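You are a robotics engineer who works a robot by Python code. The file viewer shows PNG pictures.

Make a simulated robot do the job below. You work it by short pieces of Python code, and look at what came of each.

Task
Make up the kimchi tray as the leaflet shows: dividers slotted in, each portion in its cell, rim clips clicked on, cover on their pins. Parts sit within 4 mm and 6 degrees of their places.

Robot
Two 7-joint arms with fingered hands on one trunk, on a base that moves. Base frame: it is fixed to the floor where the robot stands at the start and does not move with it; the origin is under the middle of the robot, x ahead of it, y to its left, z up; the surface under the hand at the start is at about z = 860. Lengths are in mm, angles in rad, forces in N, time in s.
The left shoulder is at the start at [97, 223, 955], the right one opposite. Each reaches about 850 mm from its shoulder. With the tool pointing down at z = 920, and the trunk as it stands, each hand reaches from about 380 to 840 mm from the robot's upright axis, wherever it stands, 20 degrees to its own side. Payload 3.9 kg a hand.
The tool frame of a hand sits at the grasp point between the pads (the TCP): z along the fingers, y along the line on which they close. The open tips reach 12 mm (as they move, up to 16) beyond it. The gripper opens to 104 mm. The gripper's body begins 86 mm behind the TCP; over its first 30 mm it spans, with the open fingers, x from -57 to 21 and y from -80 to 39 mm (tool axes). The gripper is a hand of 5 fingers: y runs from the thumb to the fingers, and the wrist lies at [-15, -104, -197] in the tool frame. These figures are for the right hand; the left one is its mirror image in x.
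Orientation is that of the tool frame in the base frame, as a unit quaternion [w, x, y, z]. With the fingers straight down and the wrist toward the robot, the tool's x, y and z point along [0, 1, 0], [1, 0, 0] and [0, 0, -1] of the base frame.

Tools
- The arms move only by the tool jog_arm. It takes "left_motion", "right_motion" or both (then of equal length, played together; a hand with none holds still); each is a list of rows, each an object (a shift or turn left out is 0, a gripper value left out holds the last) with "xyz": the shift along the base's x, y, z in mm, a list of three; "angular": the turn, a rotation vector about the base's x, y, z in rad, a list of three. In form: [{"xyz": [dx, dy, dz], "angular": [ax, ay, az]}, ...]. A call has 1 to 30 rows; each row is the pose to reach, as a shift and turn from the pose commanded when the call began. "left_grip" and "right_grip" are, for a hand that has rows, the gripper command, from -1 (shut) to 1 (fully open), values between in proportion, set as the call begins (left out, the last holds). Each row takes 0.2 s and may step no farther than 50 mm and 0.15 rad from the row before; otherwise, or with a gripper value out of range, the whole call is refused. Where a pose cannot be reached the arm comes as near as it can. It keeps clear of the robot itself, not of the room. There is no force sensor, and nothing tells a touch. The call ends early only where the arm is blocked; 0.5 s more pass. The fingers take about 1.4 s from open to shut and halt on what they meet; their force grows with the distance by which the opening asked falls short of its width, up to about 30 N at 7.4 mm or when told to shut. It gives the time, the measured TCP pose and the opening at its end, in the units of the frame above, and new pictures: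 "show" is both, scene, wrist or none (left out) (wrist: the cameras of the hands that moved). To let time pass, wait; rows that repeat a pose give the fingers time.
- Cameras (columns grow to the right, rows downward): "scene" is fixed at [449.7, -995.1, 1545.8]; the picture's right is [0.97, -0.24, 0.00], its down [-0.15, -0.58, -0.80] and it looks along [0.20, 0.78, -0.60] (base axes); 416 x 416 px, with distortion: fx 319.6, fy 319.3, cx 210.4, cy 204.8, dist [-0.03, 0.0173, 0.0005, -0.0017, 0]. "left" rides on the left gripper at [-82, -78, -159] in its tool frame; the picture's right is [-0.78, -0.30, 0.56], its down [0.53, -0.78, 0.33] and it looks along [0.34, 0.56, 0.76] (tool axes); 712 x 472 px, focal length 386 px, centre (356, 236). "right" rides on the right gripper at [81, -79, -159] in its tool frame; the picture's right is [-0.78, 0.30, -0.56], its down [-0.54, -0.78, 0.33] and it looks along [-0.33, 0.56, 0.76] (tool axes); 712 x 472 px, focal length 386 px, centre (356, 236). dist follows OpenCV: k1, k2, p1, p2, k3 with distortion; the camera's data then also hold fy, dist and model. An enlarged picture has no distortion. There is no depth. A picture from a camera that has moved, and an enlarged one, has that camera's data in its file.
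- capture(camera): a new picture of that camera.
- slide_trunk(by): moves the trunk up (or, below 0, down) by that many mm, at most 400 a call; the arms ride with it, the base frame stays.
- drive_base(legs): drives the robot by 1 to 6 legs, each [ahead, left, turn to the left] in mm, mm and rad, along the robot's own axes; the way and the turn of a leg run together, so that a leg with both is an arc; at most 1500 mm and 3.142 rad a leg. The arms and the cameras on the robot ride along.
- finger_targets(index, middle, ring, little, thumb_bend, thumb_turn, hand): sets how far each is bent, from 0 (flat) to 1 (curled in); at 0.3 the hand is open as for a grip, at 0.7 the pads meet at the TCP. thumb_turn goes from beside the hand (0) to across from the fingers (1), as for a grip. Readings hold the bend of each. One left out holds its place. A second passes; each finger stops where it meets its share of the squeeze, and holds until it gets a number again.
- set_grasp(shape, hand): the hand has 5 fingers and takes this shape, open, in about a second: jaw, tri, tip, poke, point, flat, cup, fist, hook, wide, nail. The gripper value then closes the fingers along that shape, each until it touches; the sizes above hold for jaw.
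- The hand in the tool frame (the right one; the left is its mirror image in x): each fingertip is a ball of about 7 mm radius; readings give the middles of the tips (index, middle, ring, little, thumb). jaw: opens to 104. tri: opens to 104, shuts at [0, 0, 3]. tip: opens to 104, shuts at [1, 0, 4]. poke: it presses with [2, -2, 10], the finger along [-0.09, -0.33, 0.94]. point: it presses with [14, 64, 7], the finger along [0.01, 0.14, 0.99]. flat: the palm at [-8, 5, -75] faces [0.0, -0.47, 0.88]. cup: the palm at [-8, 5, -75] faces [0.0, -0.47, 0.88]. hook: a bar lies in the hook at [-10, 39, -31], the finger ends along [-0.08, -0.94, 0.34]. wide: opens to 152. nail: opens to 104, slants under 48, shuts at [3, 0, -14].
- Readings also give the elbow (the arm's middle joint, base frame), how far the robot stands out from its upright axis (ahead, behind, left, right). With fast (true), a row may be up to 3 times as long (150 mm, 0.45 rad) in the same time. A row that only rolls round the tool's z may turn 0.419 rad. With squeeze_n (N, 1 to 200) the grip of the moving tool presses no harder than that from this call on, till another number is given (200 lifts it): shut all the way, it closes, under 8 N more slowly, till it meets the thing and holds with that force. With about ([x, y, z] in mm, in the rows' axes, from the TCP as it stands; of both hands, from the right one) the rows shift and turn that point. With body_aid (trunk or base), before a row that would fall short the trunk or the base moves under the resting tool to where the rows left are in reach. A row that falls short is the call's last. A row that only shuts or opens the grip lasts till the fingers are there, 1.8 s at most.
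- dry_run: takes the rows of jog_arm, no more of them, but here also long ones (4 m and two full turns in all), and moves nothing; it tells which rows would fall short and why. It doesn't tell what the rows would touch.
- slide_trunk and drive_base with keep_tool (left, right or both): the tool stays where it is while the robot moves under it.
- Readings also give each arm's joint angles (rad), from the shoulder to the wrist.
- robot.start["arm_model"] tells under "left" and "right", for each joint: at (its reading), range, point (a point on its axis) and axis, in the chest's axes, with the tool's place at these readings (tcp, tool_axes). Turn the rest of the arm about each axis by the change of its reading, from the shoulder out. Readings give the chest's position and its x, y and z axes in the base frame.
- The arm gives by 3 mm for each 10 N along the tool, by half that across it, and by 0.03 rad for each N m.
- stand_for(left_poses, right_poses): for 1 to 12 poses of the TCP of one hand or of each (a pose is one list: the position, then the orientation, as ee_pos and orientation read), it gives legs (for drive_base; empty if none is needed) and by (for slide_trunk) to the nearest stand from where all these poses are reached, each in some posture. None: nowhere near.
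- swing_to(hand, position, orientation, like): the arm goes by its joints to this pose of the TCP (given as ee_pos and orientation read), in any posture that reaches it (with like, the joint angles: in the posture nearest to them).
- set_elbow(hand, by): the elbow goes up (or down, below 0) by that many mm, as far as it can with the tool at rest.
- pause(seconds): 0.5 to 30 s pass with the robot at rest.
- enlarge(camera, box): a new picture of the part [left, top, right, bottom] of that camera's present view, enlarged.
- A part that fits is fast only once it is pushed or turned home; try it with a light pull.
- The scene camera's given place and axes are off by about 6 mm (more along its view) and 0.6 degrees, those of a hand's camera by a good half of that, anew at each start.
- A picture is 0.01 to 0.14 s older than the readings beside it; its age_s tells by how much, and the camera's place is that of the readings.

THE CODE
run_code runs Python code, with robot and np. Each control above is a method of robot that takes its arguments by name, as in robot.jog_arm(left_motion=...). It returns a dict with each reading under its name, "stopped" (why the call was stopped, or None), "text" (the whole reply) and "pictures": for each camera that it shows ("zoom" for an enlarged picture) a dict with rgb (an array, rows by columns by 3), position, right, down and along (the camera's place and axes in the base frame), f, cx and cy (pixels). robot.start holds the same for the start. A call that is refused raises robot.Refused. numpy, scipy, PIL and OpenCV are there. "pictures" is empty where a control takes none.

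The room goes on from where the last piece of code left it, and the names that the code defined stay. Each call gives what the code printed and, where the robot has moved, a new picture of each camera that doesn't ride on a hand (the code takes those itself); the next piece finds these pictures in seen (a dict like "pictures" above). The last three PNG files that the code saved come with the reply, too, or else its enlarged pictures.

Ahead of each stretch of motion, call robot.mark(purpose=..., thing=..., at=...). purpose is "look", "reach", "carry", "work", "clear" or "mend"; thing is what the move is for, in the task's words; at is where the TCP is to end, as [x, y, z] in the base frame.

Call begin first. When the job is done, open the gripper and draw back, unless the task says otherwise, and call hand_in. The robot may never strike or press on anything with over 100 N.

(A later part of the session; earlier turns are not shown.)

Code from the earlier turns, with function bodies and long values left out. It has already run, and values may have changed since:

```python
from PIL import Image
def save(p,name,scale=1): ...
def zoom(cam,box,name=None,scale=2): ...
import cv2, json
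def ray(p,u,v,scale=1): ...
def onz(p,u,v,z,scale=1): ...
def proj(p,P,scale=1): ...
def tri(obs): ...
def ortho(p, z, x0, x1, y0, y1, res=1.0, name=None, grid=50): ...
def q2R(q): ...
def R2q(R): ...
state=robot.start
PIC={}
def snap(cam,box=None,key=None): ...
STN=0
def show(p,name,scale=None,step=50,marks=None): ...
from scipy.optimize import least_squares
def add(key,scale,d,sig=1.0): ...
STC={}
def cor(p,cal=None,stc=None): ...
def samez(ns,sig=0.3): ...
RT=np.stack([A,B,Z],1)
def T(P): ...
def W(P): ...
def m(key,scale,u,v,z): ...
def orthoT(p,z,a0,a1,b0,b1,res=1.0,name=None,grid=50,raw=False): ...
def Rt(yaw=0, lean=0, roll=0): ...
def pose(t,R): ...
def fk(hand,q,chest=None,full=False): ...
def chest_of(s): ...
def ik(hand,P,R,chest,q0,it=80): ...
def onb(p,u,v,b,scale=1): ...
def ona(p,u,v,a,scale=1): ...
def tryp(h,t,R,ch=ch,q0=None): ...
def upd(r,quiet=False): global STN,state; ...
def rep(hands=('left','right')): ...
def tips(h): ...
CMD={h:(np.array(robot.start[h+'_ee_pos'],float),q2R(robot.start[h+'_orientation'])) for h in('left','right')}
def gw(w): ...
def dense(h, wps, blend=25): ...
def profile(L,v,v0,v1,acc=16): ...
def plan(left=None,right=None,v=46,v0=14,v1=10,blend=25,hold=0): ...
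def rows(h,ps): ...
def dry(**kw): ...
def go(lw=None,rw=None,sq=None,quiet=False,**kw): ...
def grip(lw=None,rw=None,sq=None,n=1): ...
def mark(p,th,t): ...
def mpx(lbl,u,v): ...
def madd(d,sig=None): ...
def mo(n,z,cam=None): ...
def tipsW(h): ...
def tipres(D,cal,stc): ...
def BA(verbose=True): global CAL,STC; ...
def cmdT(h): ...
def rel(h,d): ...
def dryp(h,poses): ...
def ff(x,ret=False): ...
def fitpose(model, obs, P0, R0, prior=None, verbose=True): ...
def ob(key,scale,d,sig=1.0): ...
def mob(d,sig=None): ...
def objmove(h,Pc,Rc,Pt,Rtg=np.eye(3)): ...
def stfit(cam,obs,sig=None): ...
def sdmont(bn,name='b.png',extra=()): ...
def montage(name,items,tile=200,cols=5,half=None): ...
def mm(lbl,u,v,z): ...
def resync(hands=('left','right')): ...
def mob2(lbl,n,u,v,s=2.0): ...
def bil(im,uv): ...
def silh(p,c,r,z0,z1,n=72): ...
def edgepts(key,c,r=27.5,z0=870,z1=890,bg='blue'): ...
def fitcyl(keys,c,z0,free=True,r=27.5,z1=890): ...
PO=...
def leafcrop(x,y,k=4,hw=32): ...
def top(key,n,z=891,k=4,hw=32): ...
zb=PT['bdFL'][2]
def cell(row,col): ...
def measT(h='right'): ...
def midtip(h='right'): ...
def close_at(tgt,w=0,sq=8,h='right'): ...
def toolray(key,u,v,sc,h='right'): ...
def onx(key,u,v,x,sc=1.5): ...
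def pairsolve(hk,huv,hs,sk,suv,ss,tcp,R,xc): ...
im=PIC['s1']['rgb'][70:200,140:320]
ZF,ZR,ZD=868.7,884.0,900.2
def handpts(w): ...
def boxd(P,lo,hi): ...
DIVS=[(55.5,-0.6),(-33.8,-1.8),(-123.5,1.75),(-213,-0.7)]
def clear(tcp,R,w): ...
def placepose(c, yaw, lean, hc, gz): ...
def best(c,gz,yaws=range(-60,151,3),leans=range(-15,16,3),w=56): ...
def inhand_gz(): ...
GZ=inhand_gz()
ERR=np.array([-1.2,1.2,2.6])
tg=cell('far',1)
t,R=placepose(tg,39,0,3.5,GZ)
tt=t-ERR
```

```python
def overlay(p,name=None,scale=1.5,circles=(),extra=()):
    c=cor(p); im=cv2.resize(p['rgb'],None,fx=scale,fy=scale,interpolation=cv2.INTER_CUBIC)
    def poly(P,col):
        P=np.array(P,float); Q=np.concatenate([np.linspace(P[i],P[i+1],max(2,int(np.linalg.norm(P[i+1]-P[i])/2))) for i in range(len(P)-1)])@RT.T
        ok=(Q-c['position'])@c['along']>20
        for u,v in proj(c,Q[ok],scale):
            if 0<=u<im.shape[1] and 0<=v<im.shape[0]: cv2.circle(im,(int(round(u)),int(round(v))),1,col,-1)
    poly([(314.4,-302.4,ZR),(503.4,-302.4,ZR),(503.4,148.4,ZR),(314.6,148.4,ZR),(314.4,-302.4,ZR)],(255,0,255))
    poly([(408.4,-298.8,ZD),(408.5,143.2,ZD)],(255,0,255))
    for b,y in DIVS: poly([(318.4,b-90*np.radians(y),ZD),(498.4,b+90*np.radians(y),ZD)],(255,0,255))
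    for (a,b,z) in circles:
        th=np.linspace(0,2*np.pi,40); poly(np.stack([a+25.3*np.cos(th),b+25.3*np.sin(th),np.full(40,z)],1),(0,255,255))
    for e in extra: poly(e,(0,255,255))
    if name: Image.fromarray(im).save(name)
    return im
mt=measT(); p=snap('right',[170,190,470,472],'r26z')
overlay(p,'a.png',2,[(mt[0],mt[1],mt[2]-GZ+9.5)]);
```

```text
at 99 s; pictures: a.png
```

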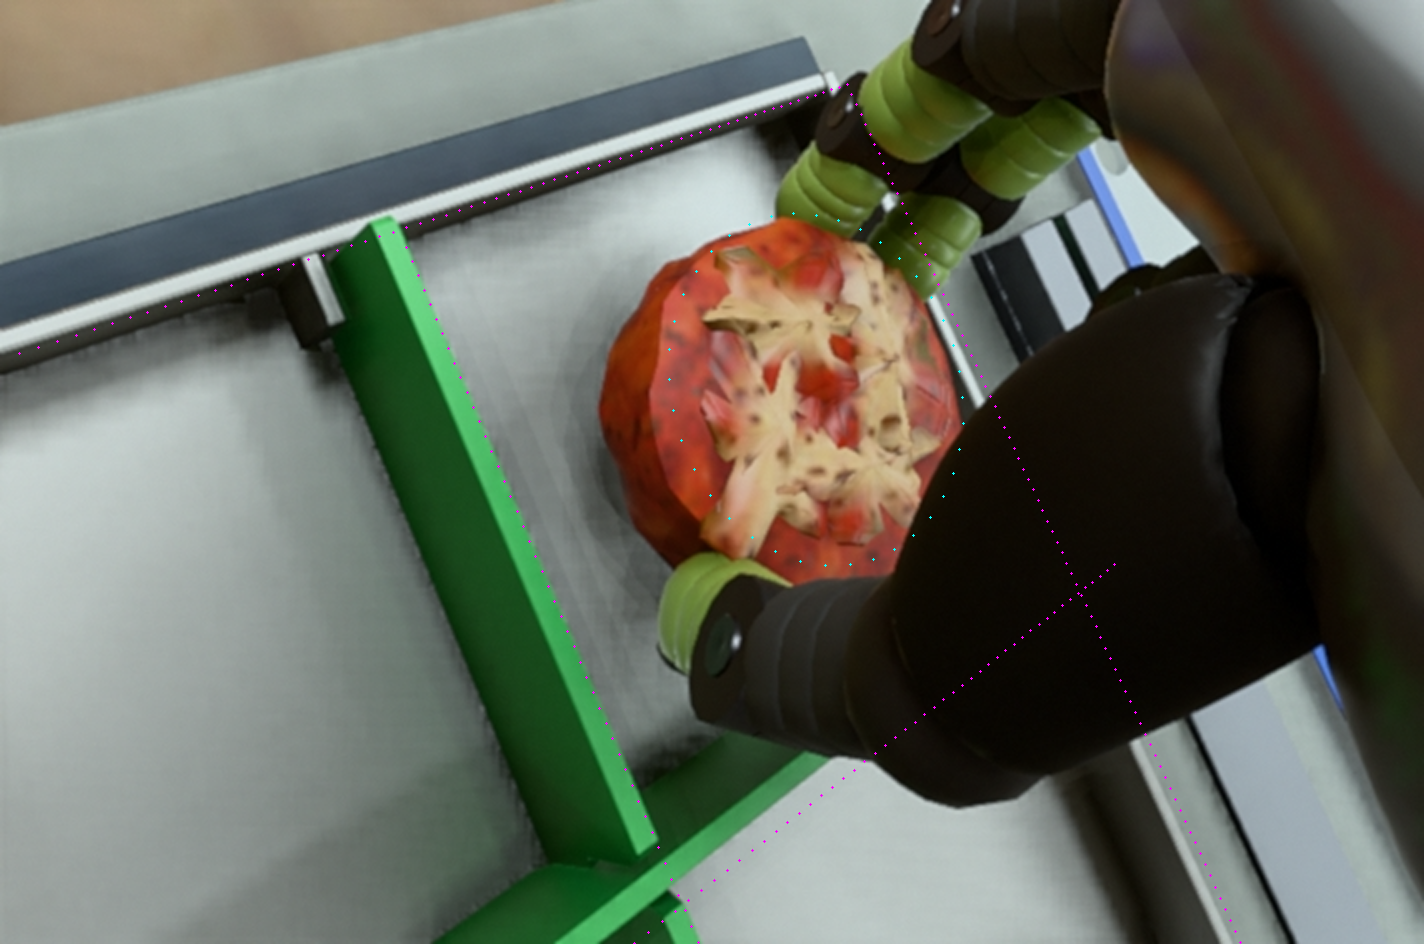

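```python
DIVS=[(56.2,-0.6),(-33.2,-1.8),(-122.6,1.75),(-212,-0.7)]
def traysamples(c,rad=120):
    S=[]
    for b in np.arange(-296,142,2.): S.append((408.4,b,ZD,1,0,0))
    for b,y in DIVS:
        for a in np.arange(322,496,2.): S.append((a,b+(a-408.4)*np.radians(y),ZD,0,1,0))
    for b in np.arange(-298,146,2.): S+= [(316,b,ZR,1,0,1),(501.8,b,ZR,1,0,1)]
    for a in np.arange(320,498,2.): S+= [(a,-300.9,ZR,0,1,1),(a,146.9,ZR,0,1,1)]
    S=np.array(S); return S[np.linalg.norm(S[:,:2]-c,axis=1)<rad]
from scipy.optimize import minimize
def register(p,c,rad=130,verbose=True):
    cam=cor(p,None,{}); rgb=cv2.GaussianBlur(p['rgb'].astype(np.float32),(0,0),0.7)
    F=[np.clip(rgb[...,1]-rgb[...,0]-0.3*np.abs(rgb[...,0]-rgb[...,2]),0,None),rgb.min(2)*0.6]
    S=traysamples(c,rad); n=np.c_[S[:,3:5],np.zeros(len(S))]; kind=S[:,5].astype(int)
    def val(P):
        uv=proj(cam,P@RT.T)[None]; v=np.where(kind==0,bil(F[0],uv)[0],bil(F[1],uv)[0]); return v
    def score(d):
        P=S[:,:3]+d; ce=(val(P+n*0.9)+val(P-n*0.9))/2; l=val(P+n*2.4); r_=val(P-n*2.4)
        s=np.clip(ce-l,-10,35)+np.clip(ce-r_,-10,35); return np.nansum(s)/len(S)-0.15*d[2]**2
    g=[(score(np.array([a,b,0.])),a,b) for a in np.arange(-7,7.1,1) for b in np.arange(-7,7.1,1)]
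    s0,a,b=max(g); r_=minimize(lambda d:-score(d),[a,b,0.],method='Nelder-Mead',options=dict(xatol=0.05,fatol=0.005,initial_simplex=np.array([a,b,0.])+np.vstack([np.zeros(3),np.eye(3)])))
    d=r_.x
    M=np.stack([cam['right'],cam['down'],cam['along']],1)
    STC[(p['cam'],p['stn'])]=np.r_[M.T@W(-d),0,0,0]
    if verbose: print('tray seen shifted by',d.round(1),'score %.1f'%-r_.fun)
    return d
d=register(PIC['r26'],tg)
mt=measT()-d
def views(p,c,ztop,name):
    im=overlay(p,None,1.5,[(c[0],c[1],ztop)])
    o=orthoT(p,ztop,c[0]-40,c[0]+40,c[1]-40,c[1]+40,5,None,0).copy(); cv2.circle(o,(200,200),int(25.3*5),(0,255,255),1); cv2.drawMarker(o,(200,200),(0,255,255),0,10,1)
    pad=np.zeros((im.shape[0],400,3),np.uint8); pad[:400]=o
    Image.fromarray(np.hstack([im[:,150:950],pad])).save(name)
views(PIC['r26z'],mt,mt[2]-GZ+9.5,'a.png')
```

```text
tray seen shifted by [-1.6  4.1  0.5] score 35.3
at 99 s; pictures: a.png
```

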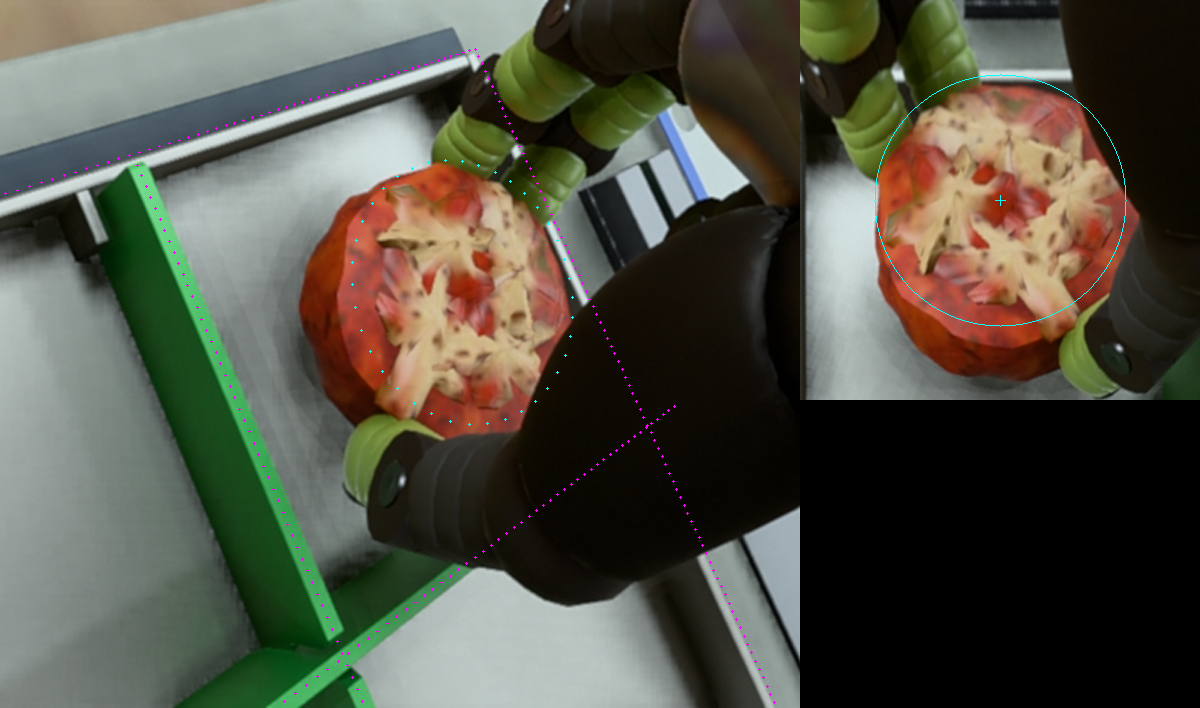

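```python
def lower_release(t,d,name,w=55,up=32):
    e=np.array(t)-(measT()-d); print('move',e.round(1)); assert np.abs(e[:2]).max()<7
    c=cmdT('right')
    go(right=[(tuple(c+e*[1,1,0.3]),None,3),(tuple(c+e),None)],v=8,v0=6,v1=4,quiet=True)
    print('at',(measT()-d-t).round(1))
    mark('clear',name,c+e+[0,0,up])
    grip(rw=w)
    return c+e
q=lower_release(t,d,'red portion 1')
p=snap('right',None,'r27'); d2=register(p,tg); print(state['right_fingertips'])
views(snap('right',[170,190,470,472],'r27z'),tg,ZF+17,'a.png')
```

```text
move [ -1.1   2.  -15.3]
at [ 0.1 -1.6  0.9]
right T [454.2 104.2 890.1] yaw 39.01 z-axis [   -1.    -2. -1000.] w 54.7 q [ 2.28  0.24 -1.52  1.9   1.41 -1.25  1.1 ]
tray seen shifted by [-0.7  1.9  1.1] score 32.2
[[9.1, 34.1, 4.2], [-9.4, 33.2, 4.1], [-24.6, -6.2, -59.8], [-35.7, -8.6, -64.4], [0.6, -35.7, 3.1]]
at 101 s; pictures: scene, a.png
```

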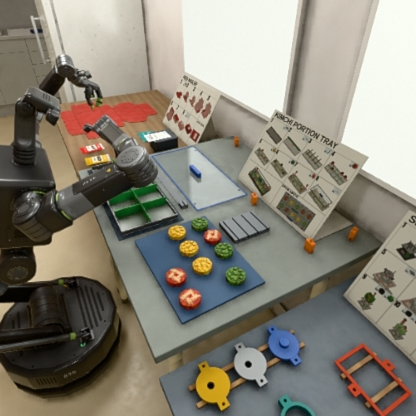

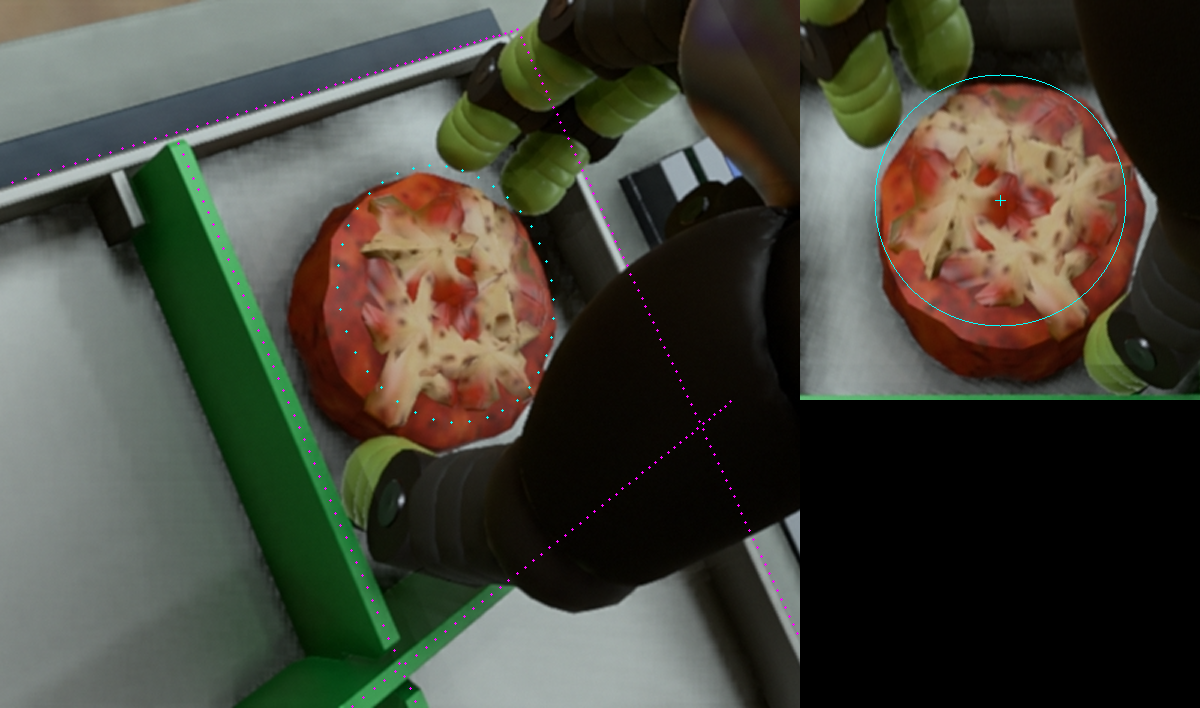

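```python
def edgepts2(key,c,r,z0,z1,kind):
    p=cor(PIC[key]); hull=silh(p,c,r,z0,z1); ctr=hull.mean(0); rgb=p['rgb'].astype(np.float32)
    sc=(np.maximum(rgb[...,0],rgb[...,1])-rgb[...,2])/(rgb.max(2)+10); br=rgb.max(2)
    hue=cv2.cvtColor(p['rgb'],cv2.COLOR_RGB2HSV)[...,0].astype(np.float32)
    pts=[]; mmpx=p['f']/np.linalg.norm(W((c[0],c[1],z1))-p['position'])
    for h in hull:
        d=(h-ctr)/np.linalg.norm(h-ctr); s=np.arange(-5*mmpx,5*mmpx,0.25); uv=h+s[:,None]*d
        if uv.min()<1 or uv[:,0].max()>rgb.shape[1]-2 or uv[:,1].max()>rgb.shape[0]-2: continue
        v=bil(sc,uv[None])[0]; b_=bil(br,uv[None])[0]
        if v[:8].min()<0.3: continue
        low=np.where(v<0.3)[0]
        k=int(1.2*mmpx*4)
        low=[j for j in low if j+k<len(v) and v[j+k//2:j+k].max()<0.25 and b_[j+k//2:j+k].mean()>35]
        if not low: continue
        j=low[0]; u,w_=uv[max(j-int(mmpx*4),0)].round().astype(int); hh=hue[w_,u]
        ok={'R':hh<20 or hh>170,'Y':12<hh<32,'G':30<hh<62 or hh<30}[kind]
        if ok: pts.append(uv[j])
    return np.array(pts),mmpx
def fitin(keys,c,kind,z0=None,freez=False):
    z0=ZF if z0 is None else z0
    x=np.array([c[0],c[1],z0],float)
    for it in range(3):
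        E=[(k,)+edgepts2(k,x[:2],25.8,x[2],x[2]+19,kind) for k in keys]; E=[e for e in E if len(e[1])>8]
        if not E: return None
        def f(y):
            res=[]
            for k,pts,s in E:
                h=silh(cor(PIC[k]),y[:2],25.8,y[2],y[2]+19,120).reshape(-1,1,2)
                res+=[cv2.pointPolygonTest(h,(float(u),float(v)),True)/s for u,v in pts]
            return np.array(res+[(y[2]-z0)*(0.3 if freez else 20)])
        s=least_squares(f,x,jac=lambda y:np.array([(f(y+0.1*e)-f(y-0.1*e))/0.2 for e in np.eye(3)]).T,loss='cauchy',f_scale=0.7); x=s.x
    return (x-[c[0],c[1],ZF]).round(1),[(e[0],len(e[1])) for e in E],round(float(np.std(s.fun)),2)
print(fitin(['r27z'],tg,'R'),fitin(['r27z'],tg,'R',freez=True))
print('true TCP',measT()-d2, 'on board check',fitin(['r25'],(381.8,-412.2),'R',zb))
```

```text
(array([-3.3, -2.2, -0. ]), [('r27z', 49)], 0.6) (array([-2.9, -2.3, -0.6]), [('r27z', 49)], 0.61)
true TCP [454.86 102.23 888.99] on board check (array([-2.3, -2.6,  0.1]), [('r25', 37)], 0.72)
at 101 s; pictures: none, as the robot has not moved
```

```python
yv=np.array([np.cos(np.radians(39)),np.sin(np.radians(39)),0])
mark('mend','red portion 1',cmdT('right')+2.7*yv)
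go(right=[(rel('right',2.7*yv),None)],rw=51.5,v=2,v0=1.5,v1=1.5,hold=1)
p=snap('right',None,'r28'); d2=register(p,tg); print(state['right_fingertips'])
views(snap('right',[170,190,470,472],'r28z'),tg,ZF+17,'a.png'); print(fitin(['r28z'],tg,'R'))
```

```text
right T [456.2 105.8 889.8] yaw 39.01 z-axis [    1.    -3. -1000.] w 52.1 q [ 2.28  0.23 -1.52  1.9   1.41 -1.25  1.09]
tray seen shifted by [-0.4  3.3  0.5] score 32.2
[[9.2, 32.2, 4.1], [-8.0, 32.6, 4.0], [-25.4, -7.3, -55.3], [-36.9, -7.6, -61.8], [-0.1, -33.8, 3.8]]
(array([-1.1, -0.9, -0. ]), [('r28z', 45)], 0.55)
at 102 s; pictures: scene, a.png
```

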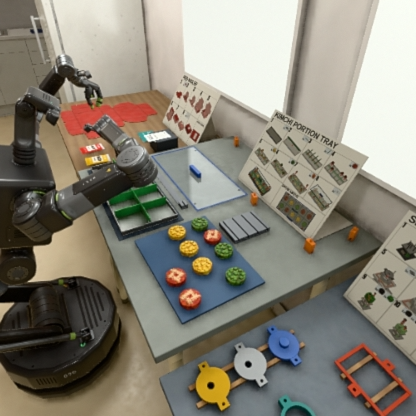

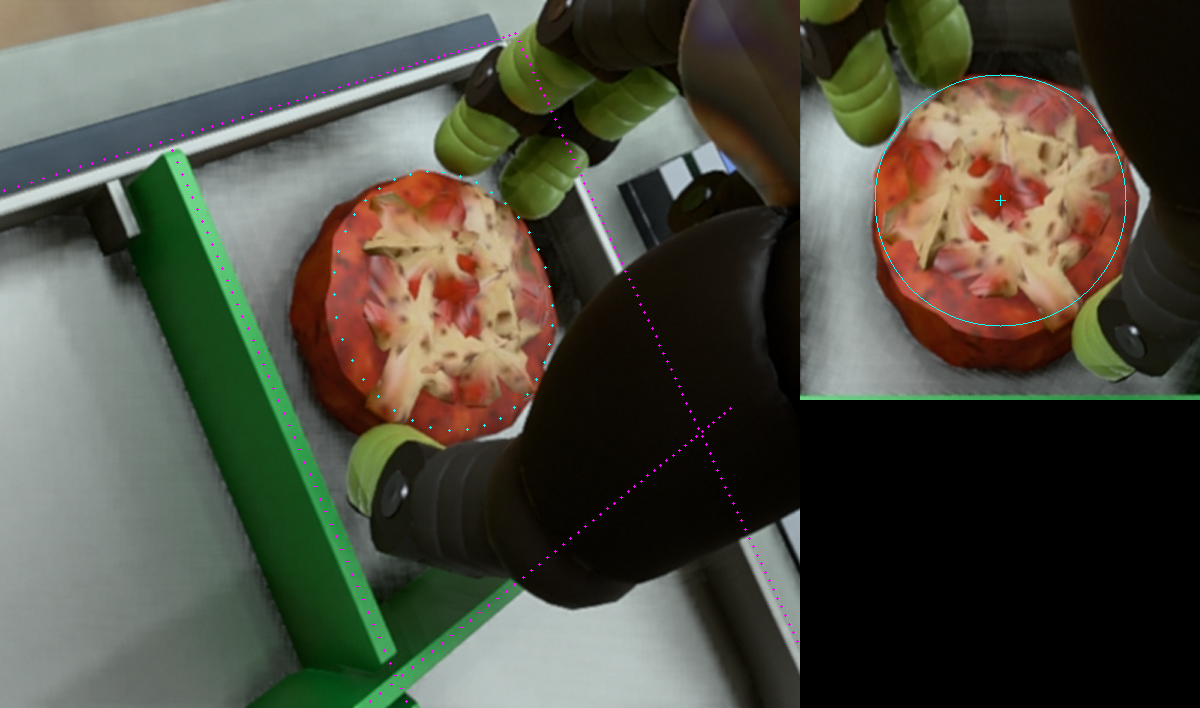

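```python
_hp=handpts
def handpts(w):
    S=_hp(w); S[:,1]-=1.5; return S
def placepose2(c,yaw,lean,hc,off):
    R=Rt(yaw,lean); return np.array([c[0],c[1],ZF+9.5+hc])-(RT.T@R)@off,R
def best2(c,off,yaws,leans,w=55.5,ms=(2.0,1.0,1.0)):
    out=[]
    for y in yaws:
        for l in leans:
            h0=26*abs(np.sin(np.radians(l)))+0.5
            for hc in np.arange(h0,22,0.5):
                t,R=placepose2(c,y,l,hc,off); cl=clear(t,R,w)
                if all(a>b for a,b in zip(cl,ms)): out.append((round(float(hc),1),y,l,[round(float(x),1) for x in cl])); break
    return sorted(out,key=lambda o:o[0]+0.12*abs(o[2]))
ZG=887
def fetch(n,name,row,col,pre=(),yaw=45,yaws=range(21,61,2),leans=(0,3,6,9)):
    global CUR
    c=np.array(PO[n]); R=Rt(yaw); yv=(RT.T@R)[:,1]; g=np.r_[c,ZG]+2.0*yv
    E=np.array([-1.0,2.2,2.6]); gg=g-E
    mark('reach',name,g)
    wps=list(pre)+[((gg[0],gg[1],928),R,20),(tuple(gg),None)]
    if pre:
        # fingers stay narrow until clear of the cell, then open on the way
        go(right=wps[:len(pre)],v0=9,v1=30,v=36,quiet=True); wps=wps[len(pre):]
    go(right=wps,rw=68,v0=24,v1=6,quiet=True)
    close_at(g,45,7)
    w=state['right_gripper_width']; assert 46.3<w<54,w
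    key='pk'+n; snap('right',[230,200,480,420],key)
    mt=measT(); f=fitin([key],mt[:2]-3*yv[:2],n[0],zb); print('in hand',f)
    Rm=RT.T@q2R(state['right_orientation'])
    off=Rm.T@(np.r_[f[0][:2]-3*yv[:2],zb+9.5-mt[2]]); print('offset in tool',off.round(1))
    if abs(off[0])>2.5 or abs(off[1]+3)>2.5: print('odd offset'); show(PIC[key],'c.png'); raise RuntimeError('check')
    tg=cell(row,col); o=best2(tg,off,yaws,leans)[0]; print('plan',o)
    t,Rp=placepose2(tg,o[1],o[2],o[0],off); tt=t-np.array([-1,0.5,2.5])
    mark('carry',name,t)
    go(right=[(rel('right',(0,0,55)),None,25),((tt[0],tt[1],max(940,tt[2]+40)),Rp,22),((tt[0],tt[1],tt[2]+14),None)],v0=10,v1=7)
    w=state['right_gripper_width']; assert w>46,w
    p=snap('right',None,'hv'+n); d=register(p,tg)
    CUR=dict(n=n,name=name,t=t,tg=tg,d=d,off=off,R=Rp)
    pc=measT()-d+(RT.T@q2R(state['right_orientation']))@off
    views(snap('right',[170,190,470,472]),pc,pc[2]+7.5,'a.png')
    print('to go',(t-(measT()-d)).round(1))
def put():
    lower_release(CUR['t'],CUR['d'],CUR['name'])
    p=snap('right',None,'pl'+CUR['n']); register(p,CUR['tg'])
    views(snap('right',[170,190,470,472],'plz'+CUR['n']),CUR['tg'],ZF+17,'b.png'); f=fitin(['plz'+CUR['n']],CUR['tg'],CUR['n'][0]); print('placed off by',f,state['right_fingertips'][0],state['right_fingertips'][4]); return f
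def out(toward,back=0):
    c=cmdT('right'); yv=(RT.T@CMD['right'][1])[:,1]*[1,1,0]; dv=np.r_[np.array(toward)-c[:2],0]; dv/=np.linalg.norm(dv)
    mark('clear',CUR['name'] if 'CUR' in globals() else 'red portion 1',(c[0],c[1],935))
    return [(tuple(c-back*yv+[0,0,6]),None,3),((c[0]-back*yv[0],c[1]-back*yv[1],938),None,18),(tuple(np.r_[c[:2],942]+40*dv),None)]
fetch('R2','red portion 2','near',2,pre=out(PO['R2'],1.0))
```

```text
corr [ 0.  0. -0.]
right T [ 391.7 -542.8  888.2] yaw 44.99 z-axis [    2.    -1. -1000.] w 48.0 q [ 2.05  1.73 -1.27  1.53  2.05 -1.63 -0.86]
in hand (array([ 1.6, -0.3,  0.1]), [('pkR2', 35)], 0.6)
offset in tool [-1.3 -2.1  9.9]
plan (4.6, 37, 9, [3.3, 1.5, 5.3])
right T [360.8  15.9 908.7] yaw 36.94 z-axis [ 123.   91. -988.] w 47.8 q [ 2.33  0.5  -1.32  2.44  1.38 -1.4   1.41]
tray seen shifted by [-1.1  0.   0.6] score 22.8
to go [ -0.3  -2.2 -15.2]
at 114 s; pictures: scene, a.png
```

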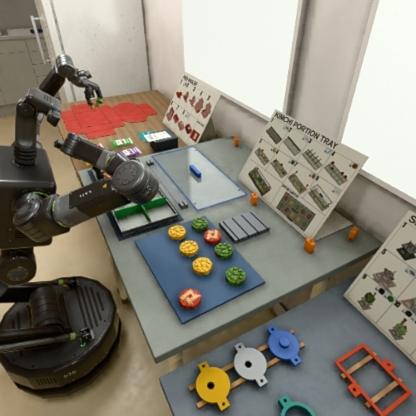

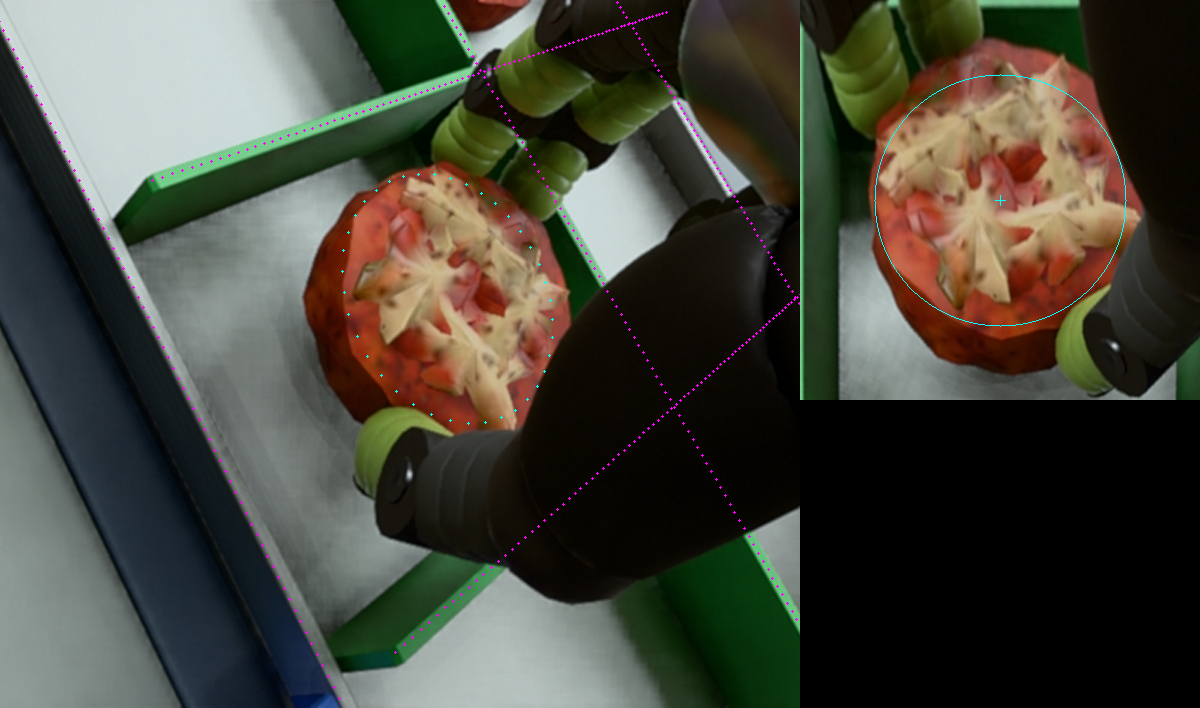

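```python
f=put()
for row,col,y,l in(('near',3,38,9),('near',4,38,9),('near',5,38,9),('near',1,51,0),('far',5,28,0),('far',4,28,0)):
    c=cell(row,col); print(row,col,end=' '); dryp('right',[((cmdT('right')[0],cmdT('right')[1],940),Rt(38,9)),((450,-300,945),Rt(45)),((c[0],c[1],940),Rt(y,l)),((c[0],c[1],890),Rt(y,l))])
```

```text
move [ -0.3  -2.2 -15.2]
at [-0.7 -2.1 -2.1]
right T [360.6  12.5 892.4] yaw 37.04 z-axis [ 120.   91. -989.] w 54.6 q [ 2.3   0.52 -1.35  2.47  1.32 -1.39  1.43]
tray seen shifted by [-1.5  1.3 -0.3] score 22.6
placed off by (array([-0.7, -2.1, -0. ]), [('plzR2', 55)], 0.59) [9.3, 35.1, 3.9] [-0.4, -34.4, 3.2]
near 3 right hand would fall short: row 4 (row 4: joint 4 at its end (1 is at the shoulder); short by 36.0 mm and 0.0 rad; the last pose is in reach with the trunk moved by -50.0 mm; with body_aid the robot looks for a place from which the rows are in reach)
near 4 right hand would fall short: row 4 (row 4: joint 4 at its end (1 is at the shoulder); short by 40.0 mm and 0.0 rad; the last pose is in reach with the trunk moved by 150.0 mm; with body_aid the robot looks for a place from which the rows are in reach)
near 5 every row is in reach
near 1 every row is in reach
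far 5 every row is in reach
far 4 every row is in reach
at 116 s; pictures: scene, b.png
```

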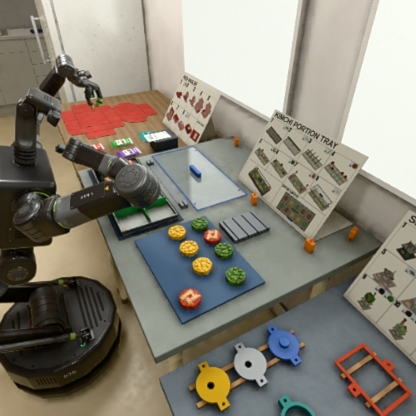

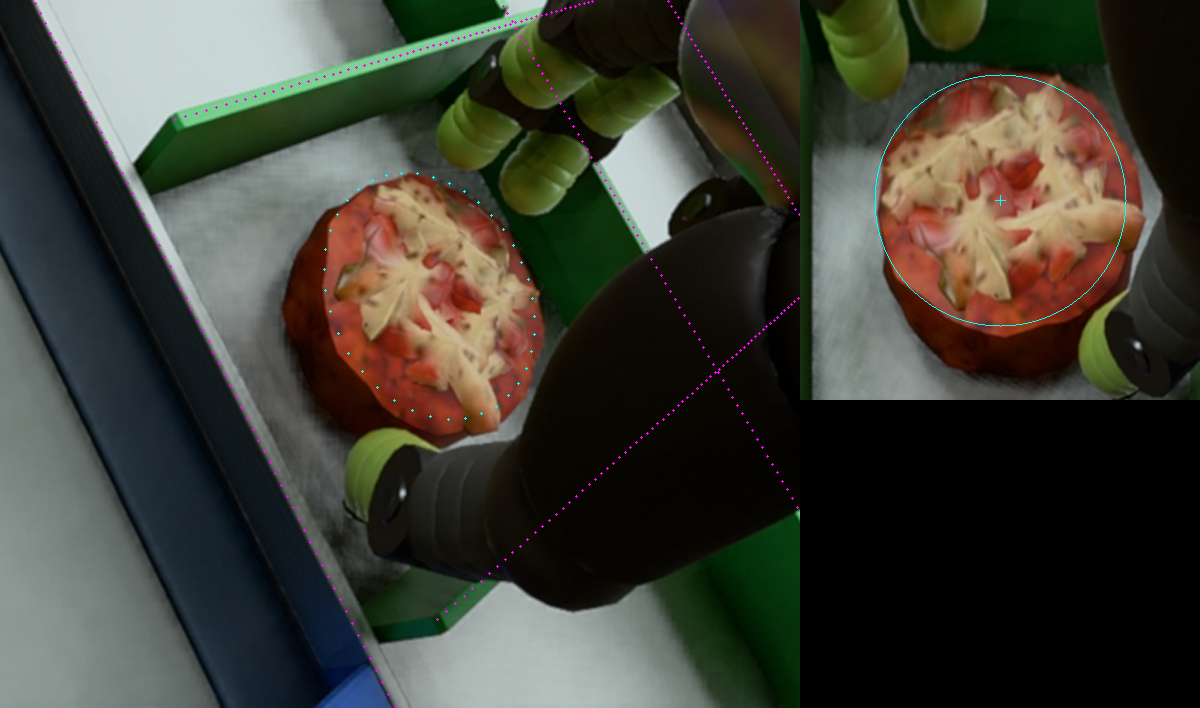

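```python
fetch('R3','red portion 3','far',4,pre=out(PO['R3']),leans=(0,))
```

```text
corr [-0.  0. -0.]
right T [ 395.5 -623.2  887.5] yaw 44.99 z-axis [    1.     2. -1000.] w 47.5 q [ 1.92  1.62 -1.11  1.13  1.99 -1.78 -1.11]
in hand (array([1.6, 0.4, 0.1]), [('pkR3', 35)], 0.57)
offset in tool [-0.9 -1.6  9.2]
plan (2.0, 35, 0, [2.6, 1.3, 2.6])
right T [ 455.3 -163.2  903.6] yaw 35.09 z-axis [    2.     3. -1000.] w 46.6 q [ 2.06  1.07 -1.21  2.23  1.59 -1.38  0.61]
tray seen shifted by [-0.5  0.5  1.8] score 36.7
to go [  0.5  -1.4 -12.3]
at 128 s; pictures: scene, a.png
```

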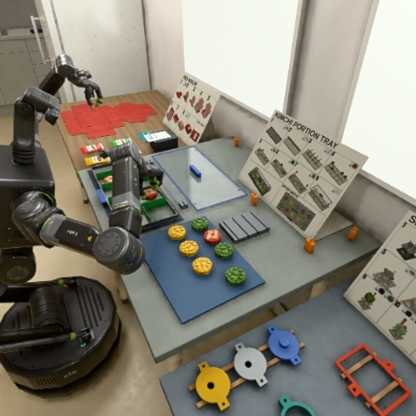

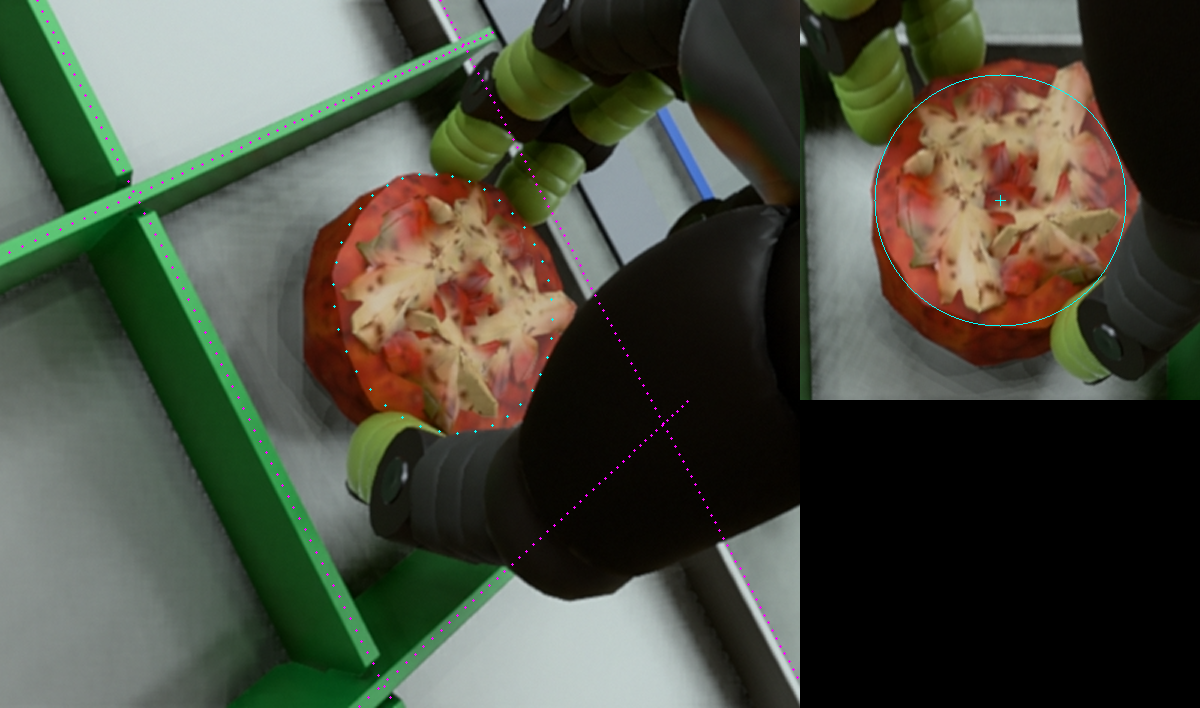

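```python
CUR['t']=CUR['t']+[0,0,1.5]
f=put()
```

```text
move [  0.5  -1.4 -10.8]
at [1.1 0.1 0.3]
right T [ 456.8 -164.6  893. ] yaw 35.09 z-axis [    2.     3. -1000.] w 55.4 q [ 2.08  1.08 -1.26  2.24  1.58 -1.35  0.61]
tray seen shifted by [-0.6  0.8  1.1] score 35.6
placed off by (array([-0.7, -1.2, -0. ]), [('plzR3', 52)], 0.59) [9.5, 35.2, 3.7] [-0.3, -35.1, 3.2]
at 130 s; pictures: scene, b.png
```

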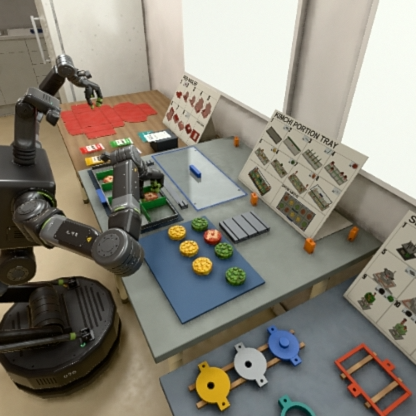

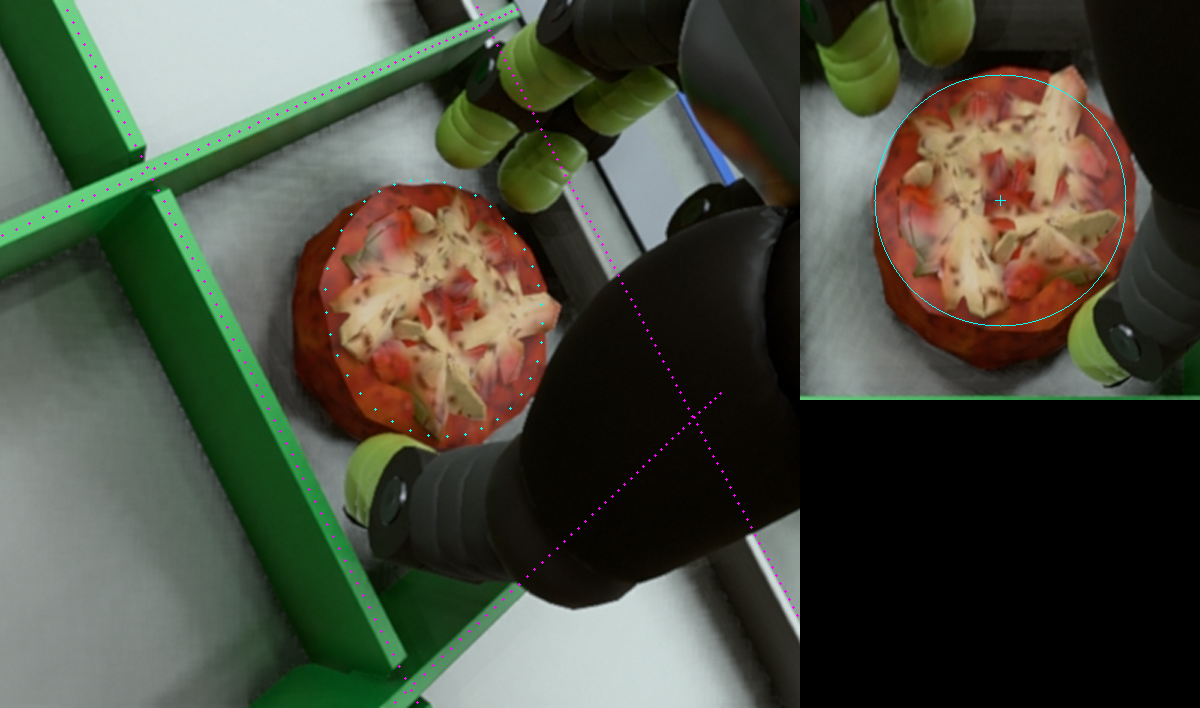

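```python
fetch('R4','red portion 4','far',5,pre=out(PO['R4']),leans=(0,))
```

```text
corr [ 0.8  0.1 -1.6]
right T [ 555.3 -448.6  886. ] yaw 44.88 z-axis [    2.    -1. -1000.] w 47.9 q [ 1.93  1.28 -1.2   1.35  1.9  -1.47 -0.66]
in hand (array([2. , 0.7, 0.1]), [('pkR4', 34)], 0.52)
offset in tool [-0.9 -1.1  7.7]
plan (7.5, 31, 0, [2.4, 1.2, 4.6])
right T [ 455.1 -253.7  907.8] yaw 31.18 z-axis [    4.    -5. -1000.] w 46.7 q [ 2.02  1.31 -1.15  2.18  1.69 -1.4   0.39]
tray seen shifted by [-1.5  0.6  1.4] score 43.6
to go [ -0.6  -0.6 -13. ]
at 138 s; pictures: scene, a.png
```

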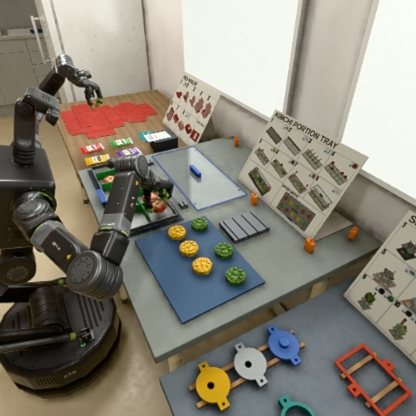

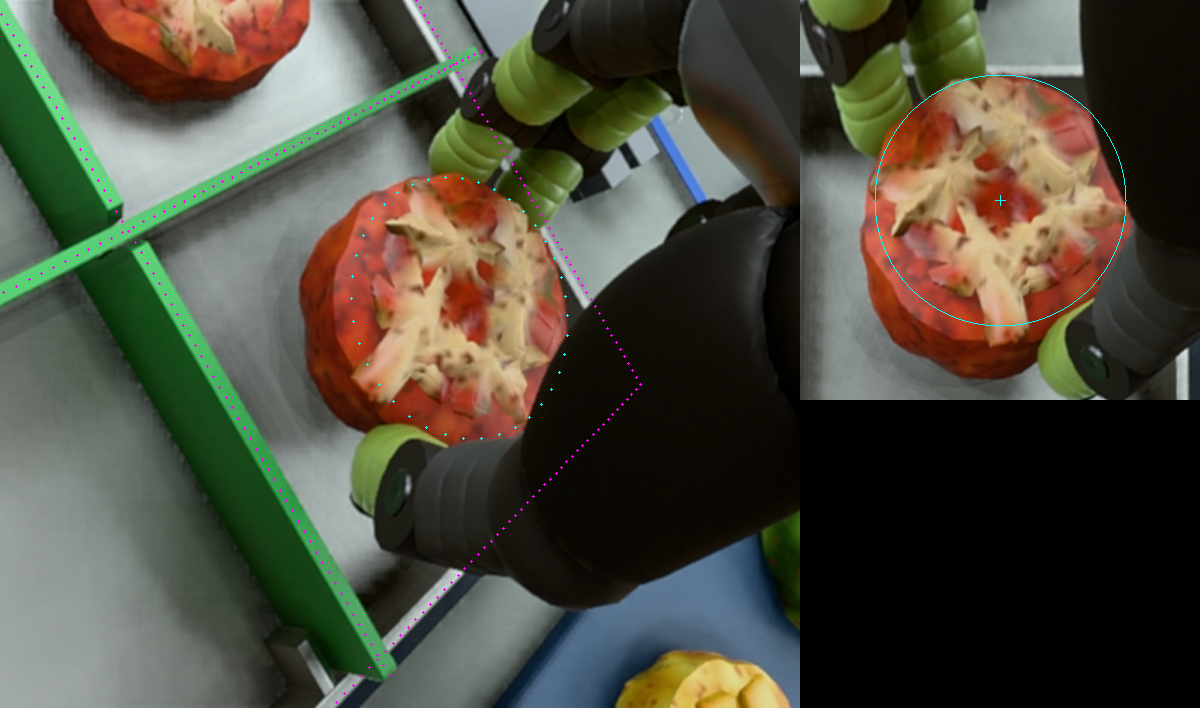

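```python
def recheck(apply=True):
    pc=measT()-CUR['d']+(RT.T@q2R(state['right_orientation']))@CUR['off']
    snap('right',[230,200,480,420],'hz'+CUR['n'])
    f=fitin(['hz'+CUR['n']],pc[:2],CUR['n'][0],pc[2]-9.5); print('in-hand drift',f,state['right_fingertips'][0],state['right_fingertips'][4])
    if apply and f and np.abs(f[0][:2]).max()<3.5: CUR['t']=CUR['t']-np.r_[f[0][:2],0]
recheck()
f=put()
```

```text
in-hand drift (array([-2. ,  0.8, 20.5]), [('hzR4', 43)], 0.43) [8.8, 28.8, 4.1] [-0.9, -33.0, 3.0]
move [  1.4  -1.4 -13. ]
at [1.  0.1 0.8]
right T [ 457.5 -255.1  895.5] yaw 31.18 z-axis [    4.    -5. -1000.] w 55.1 q [ 2.05  1.33 -1.23  2.19  1.67 -1.35  0.37]
tray seen shifted by [-0.5  1.2  1.4] score 41.7
placed off by (array([-3.3, -0. , -0. ]), [('plzR4', 61)], 0.55) [9.1, 34.7, 3.8] [-0.1, -36.2, 3.7]
at 141 s; pictures: scene, b.png
```

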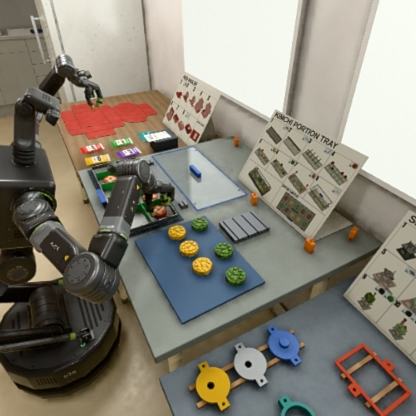

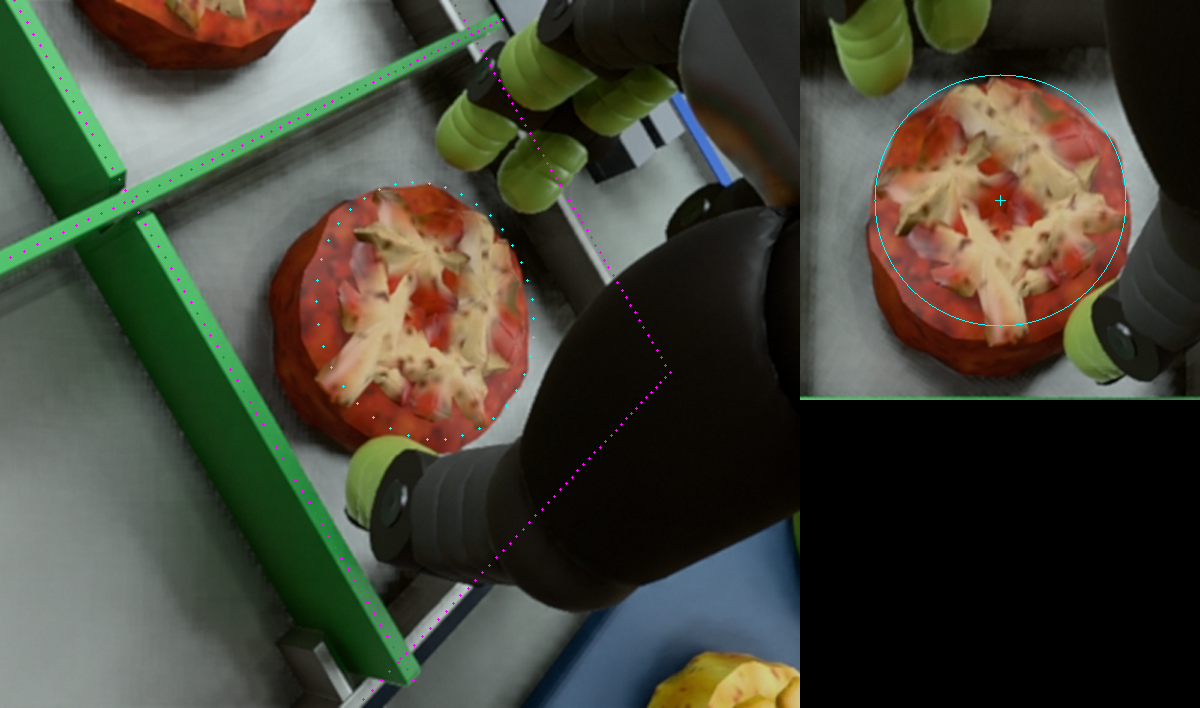

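```python
def trueT(): 
    k=('right',STN); p=PIC['pl'+CUR['n']]; d=register(snap('right'),CUR['tg'],verbose=False); return measT()-d
tt=trueT(); Rn=CMD['right'][1]; print(tt)
for dv,w in(((-0.5,1.5,-4.5),55),((-0.5,2.5,-5),51)): print(clear(tt+dv,Rn,w))
mark('mend','red portion 4',cmdT('right')+[-0.5,2.5,-5])
go(right=[(rel('right',(-0.7,1.2,-4.5)),None)],v=4,v0=3,v1=3,quiet=True)
go(right=[(rel('right',(0.5,0.8,0)),None)],rw=51,v=1,v0=1,v1=1,hold=2)
def placed():
    p=snap('right',None,'pl'+CUR['n']); register(p,CUR['tg'])
    views(snap('right',[170,190,470,472],'plz'+CUR['n']),CUR['tg'],ZF+17,'b.png'); f=fitin(['plz'+CUR['n']],CUR['tg'],CUR['n'][0]); print('placed off by',f,state['right_fingertips'][0],state['right_fingertips'][4]); return f
placed();
```

```text
[ 457.98 -256.21  894.16]
(np.float64(1.868421251414599), np.float64(1.0213134506204504), np.float64(1.241307089566817))
(np.float64(1.5276260111755047), np.float64(1.8301599896632244), np.float64(2.214143196500295))
right T [ 456.9 -254.2  890.6] yaw 31.18 z-axis [    4.    -5. -1000.] w 51.3 q [ 2.04  1.33 -1.23  2.2   1.66 -1.34  0.38]
tray seen shifted by [-0.   0.2  1. ] score 41.5
placed off by (array([-1.3,  1.7, -0. ]), [('plzR4', 52)], 0.48) [8.7, 32.2, 3.3] [-0.2, -34.1, 3.0]
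at 143 s; pictures: scene, b.png
```

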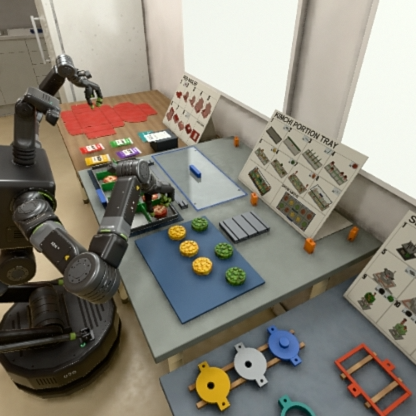

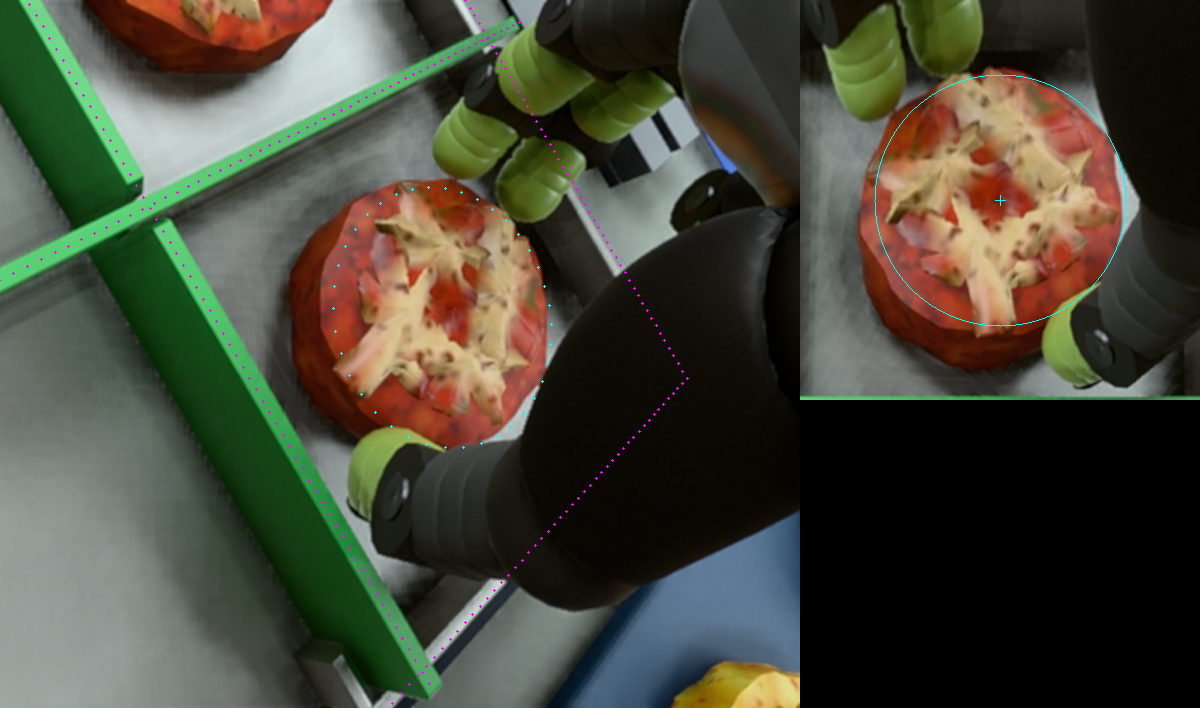

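```python
pre=out(PO['Y1'],1.0)
go(right=pre[:2]+[((466,-382,945),Rt(45))],v0=9,v1=12,v=36)
mark('reach','yellow portion 1',PO['Y1']+(887,))
r=upd(robot.slide_trunk(by=170,keep_tool='right')); resync(); print(r['chest position'],r['chest axes'],r['trunk travel left (down, up)'],r['stands out'],r['right_elbow'])
for row,col,y,l in(('near',3,38,9),('near',4,38,9),('near',5,38,9),('near',1,51,0),('far',2,31,0)):
    c=cell(row,col); print(row,col,end=' '); dryp('right',[((470,-540,887),Rt(45)),((470,-540,945),Rt(45)),((c[0],c[1],940),Rt(y,l)),((c[0],c[1],890),Rt(y,l))])
dryp('right',[((533,-615,945),Rt(45)),((533,-615,885),Rt(45))])
show(snap('scene',[0,20,260,280]),'a.png')
```

```text
right T [ 463.8 -379.2  947.4] yaw 44.88 z-axis [    1.     2. -1000.] w 51.4 q [ 2.03  1.42 -1.09  1.77  1.96 -1.56 -0.31]
left T [ 433.5  493.8 1181.3] yaw 34.62 z-axis [   -3.    -5. -1000.] w 20.1 q [ 1.65  1.23 -0.77  1.68  1.07 -1.97  0.74]
right T [ 465.1 -378.3  947.5] yaw 44.99 z-axis [   -2.     1. -1000.] w 51.4 q [ 1.62  1.4  -1.55  1.72  1.89 -1.   -0.55]
[-11.8, -3.3, 1146.3] [[0.9667, 0.2479, -0.0629], [-0.2484, 0.9687, 0.0], [0.0609, 0.0156, 0.998]] [-263.0, 128.0] [522.0, 388.0, 597.0, 603.0] [236.8, -499.3, 1141.9]
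near 3 every row is in reach
near 4 every row is in reach
near 5 every row is in reach
near 1 every row is in reach
far 2 every row is in reach
right hand would fall short: row 1, 2 (row 1: the arm is stretched; short by 19.0 mm and 0.0 rad; the last pose is in reach with the trunk moved by -100.0 mm; with body_aid the robot looks for a place from which the rows are in reach)
at 148 s; pictures: scene, a.png
```

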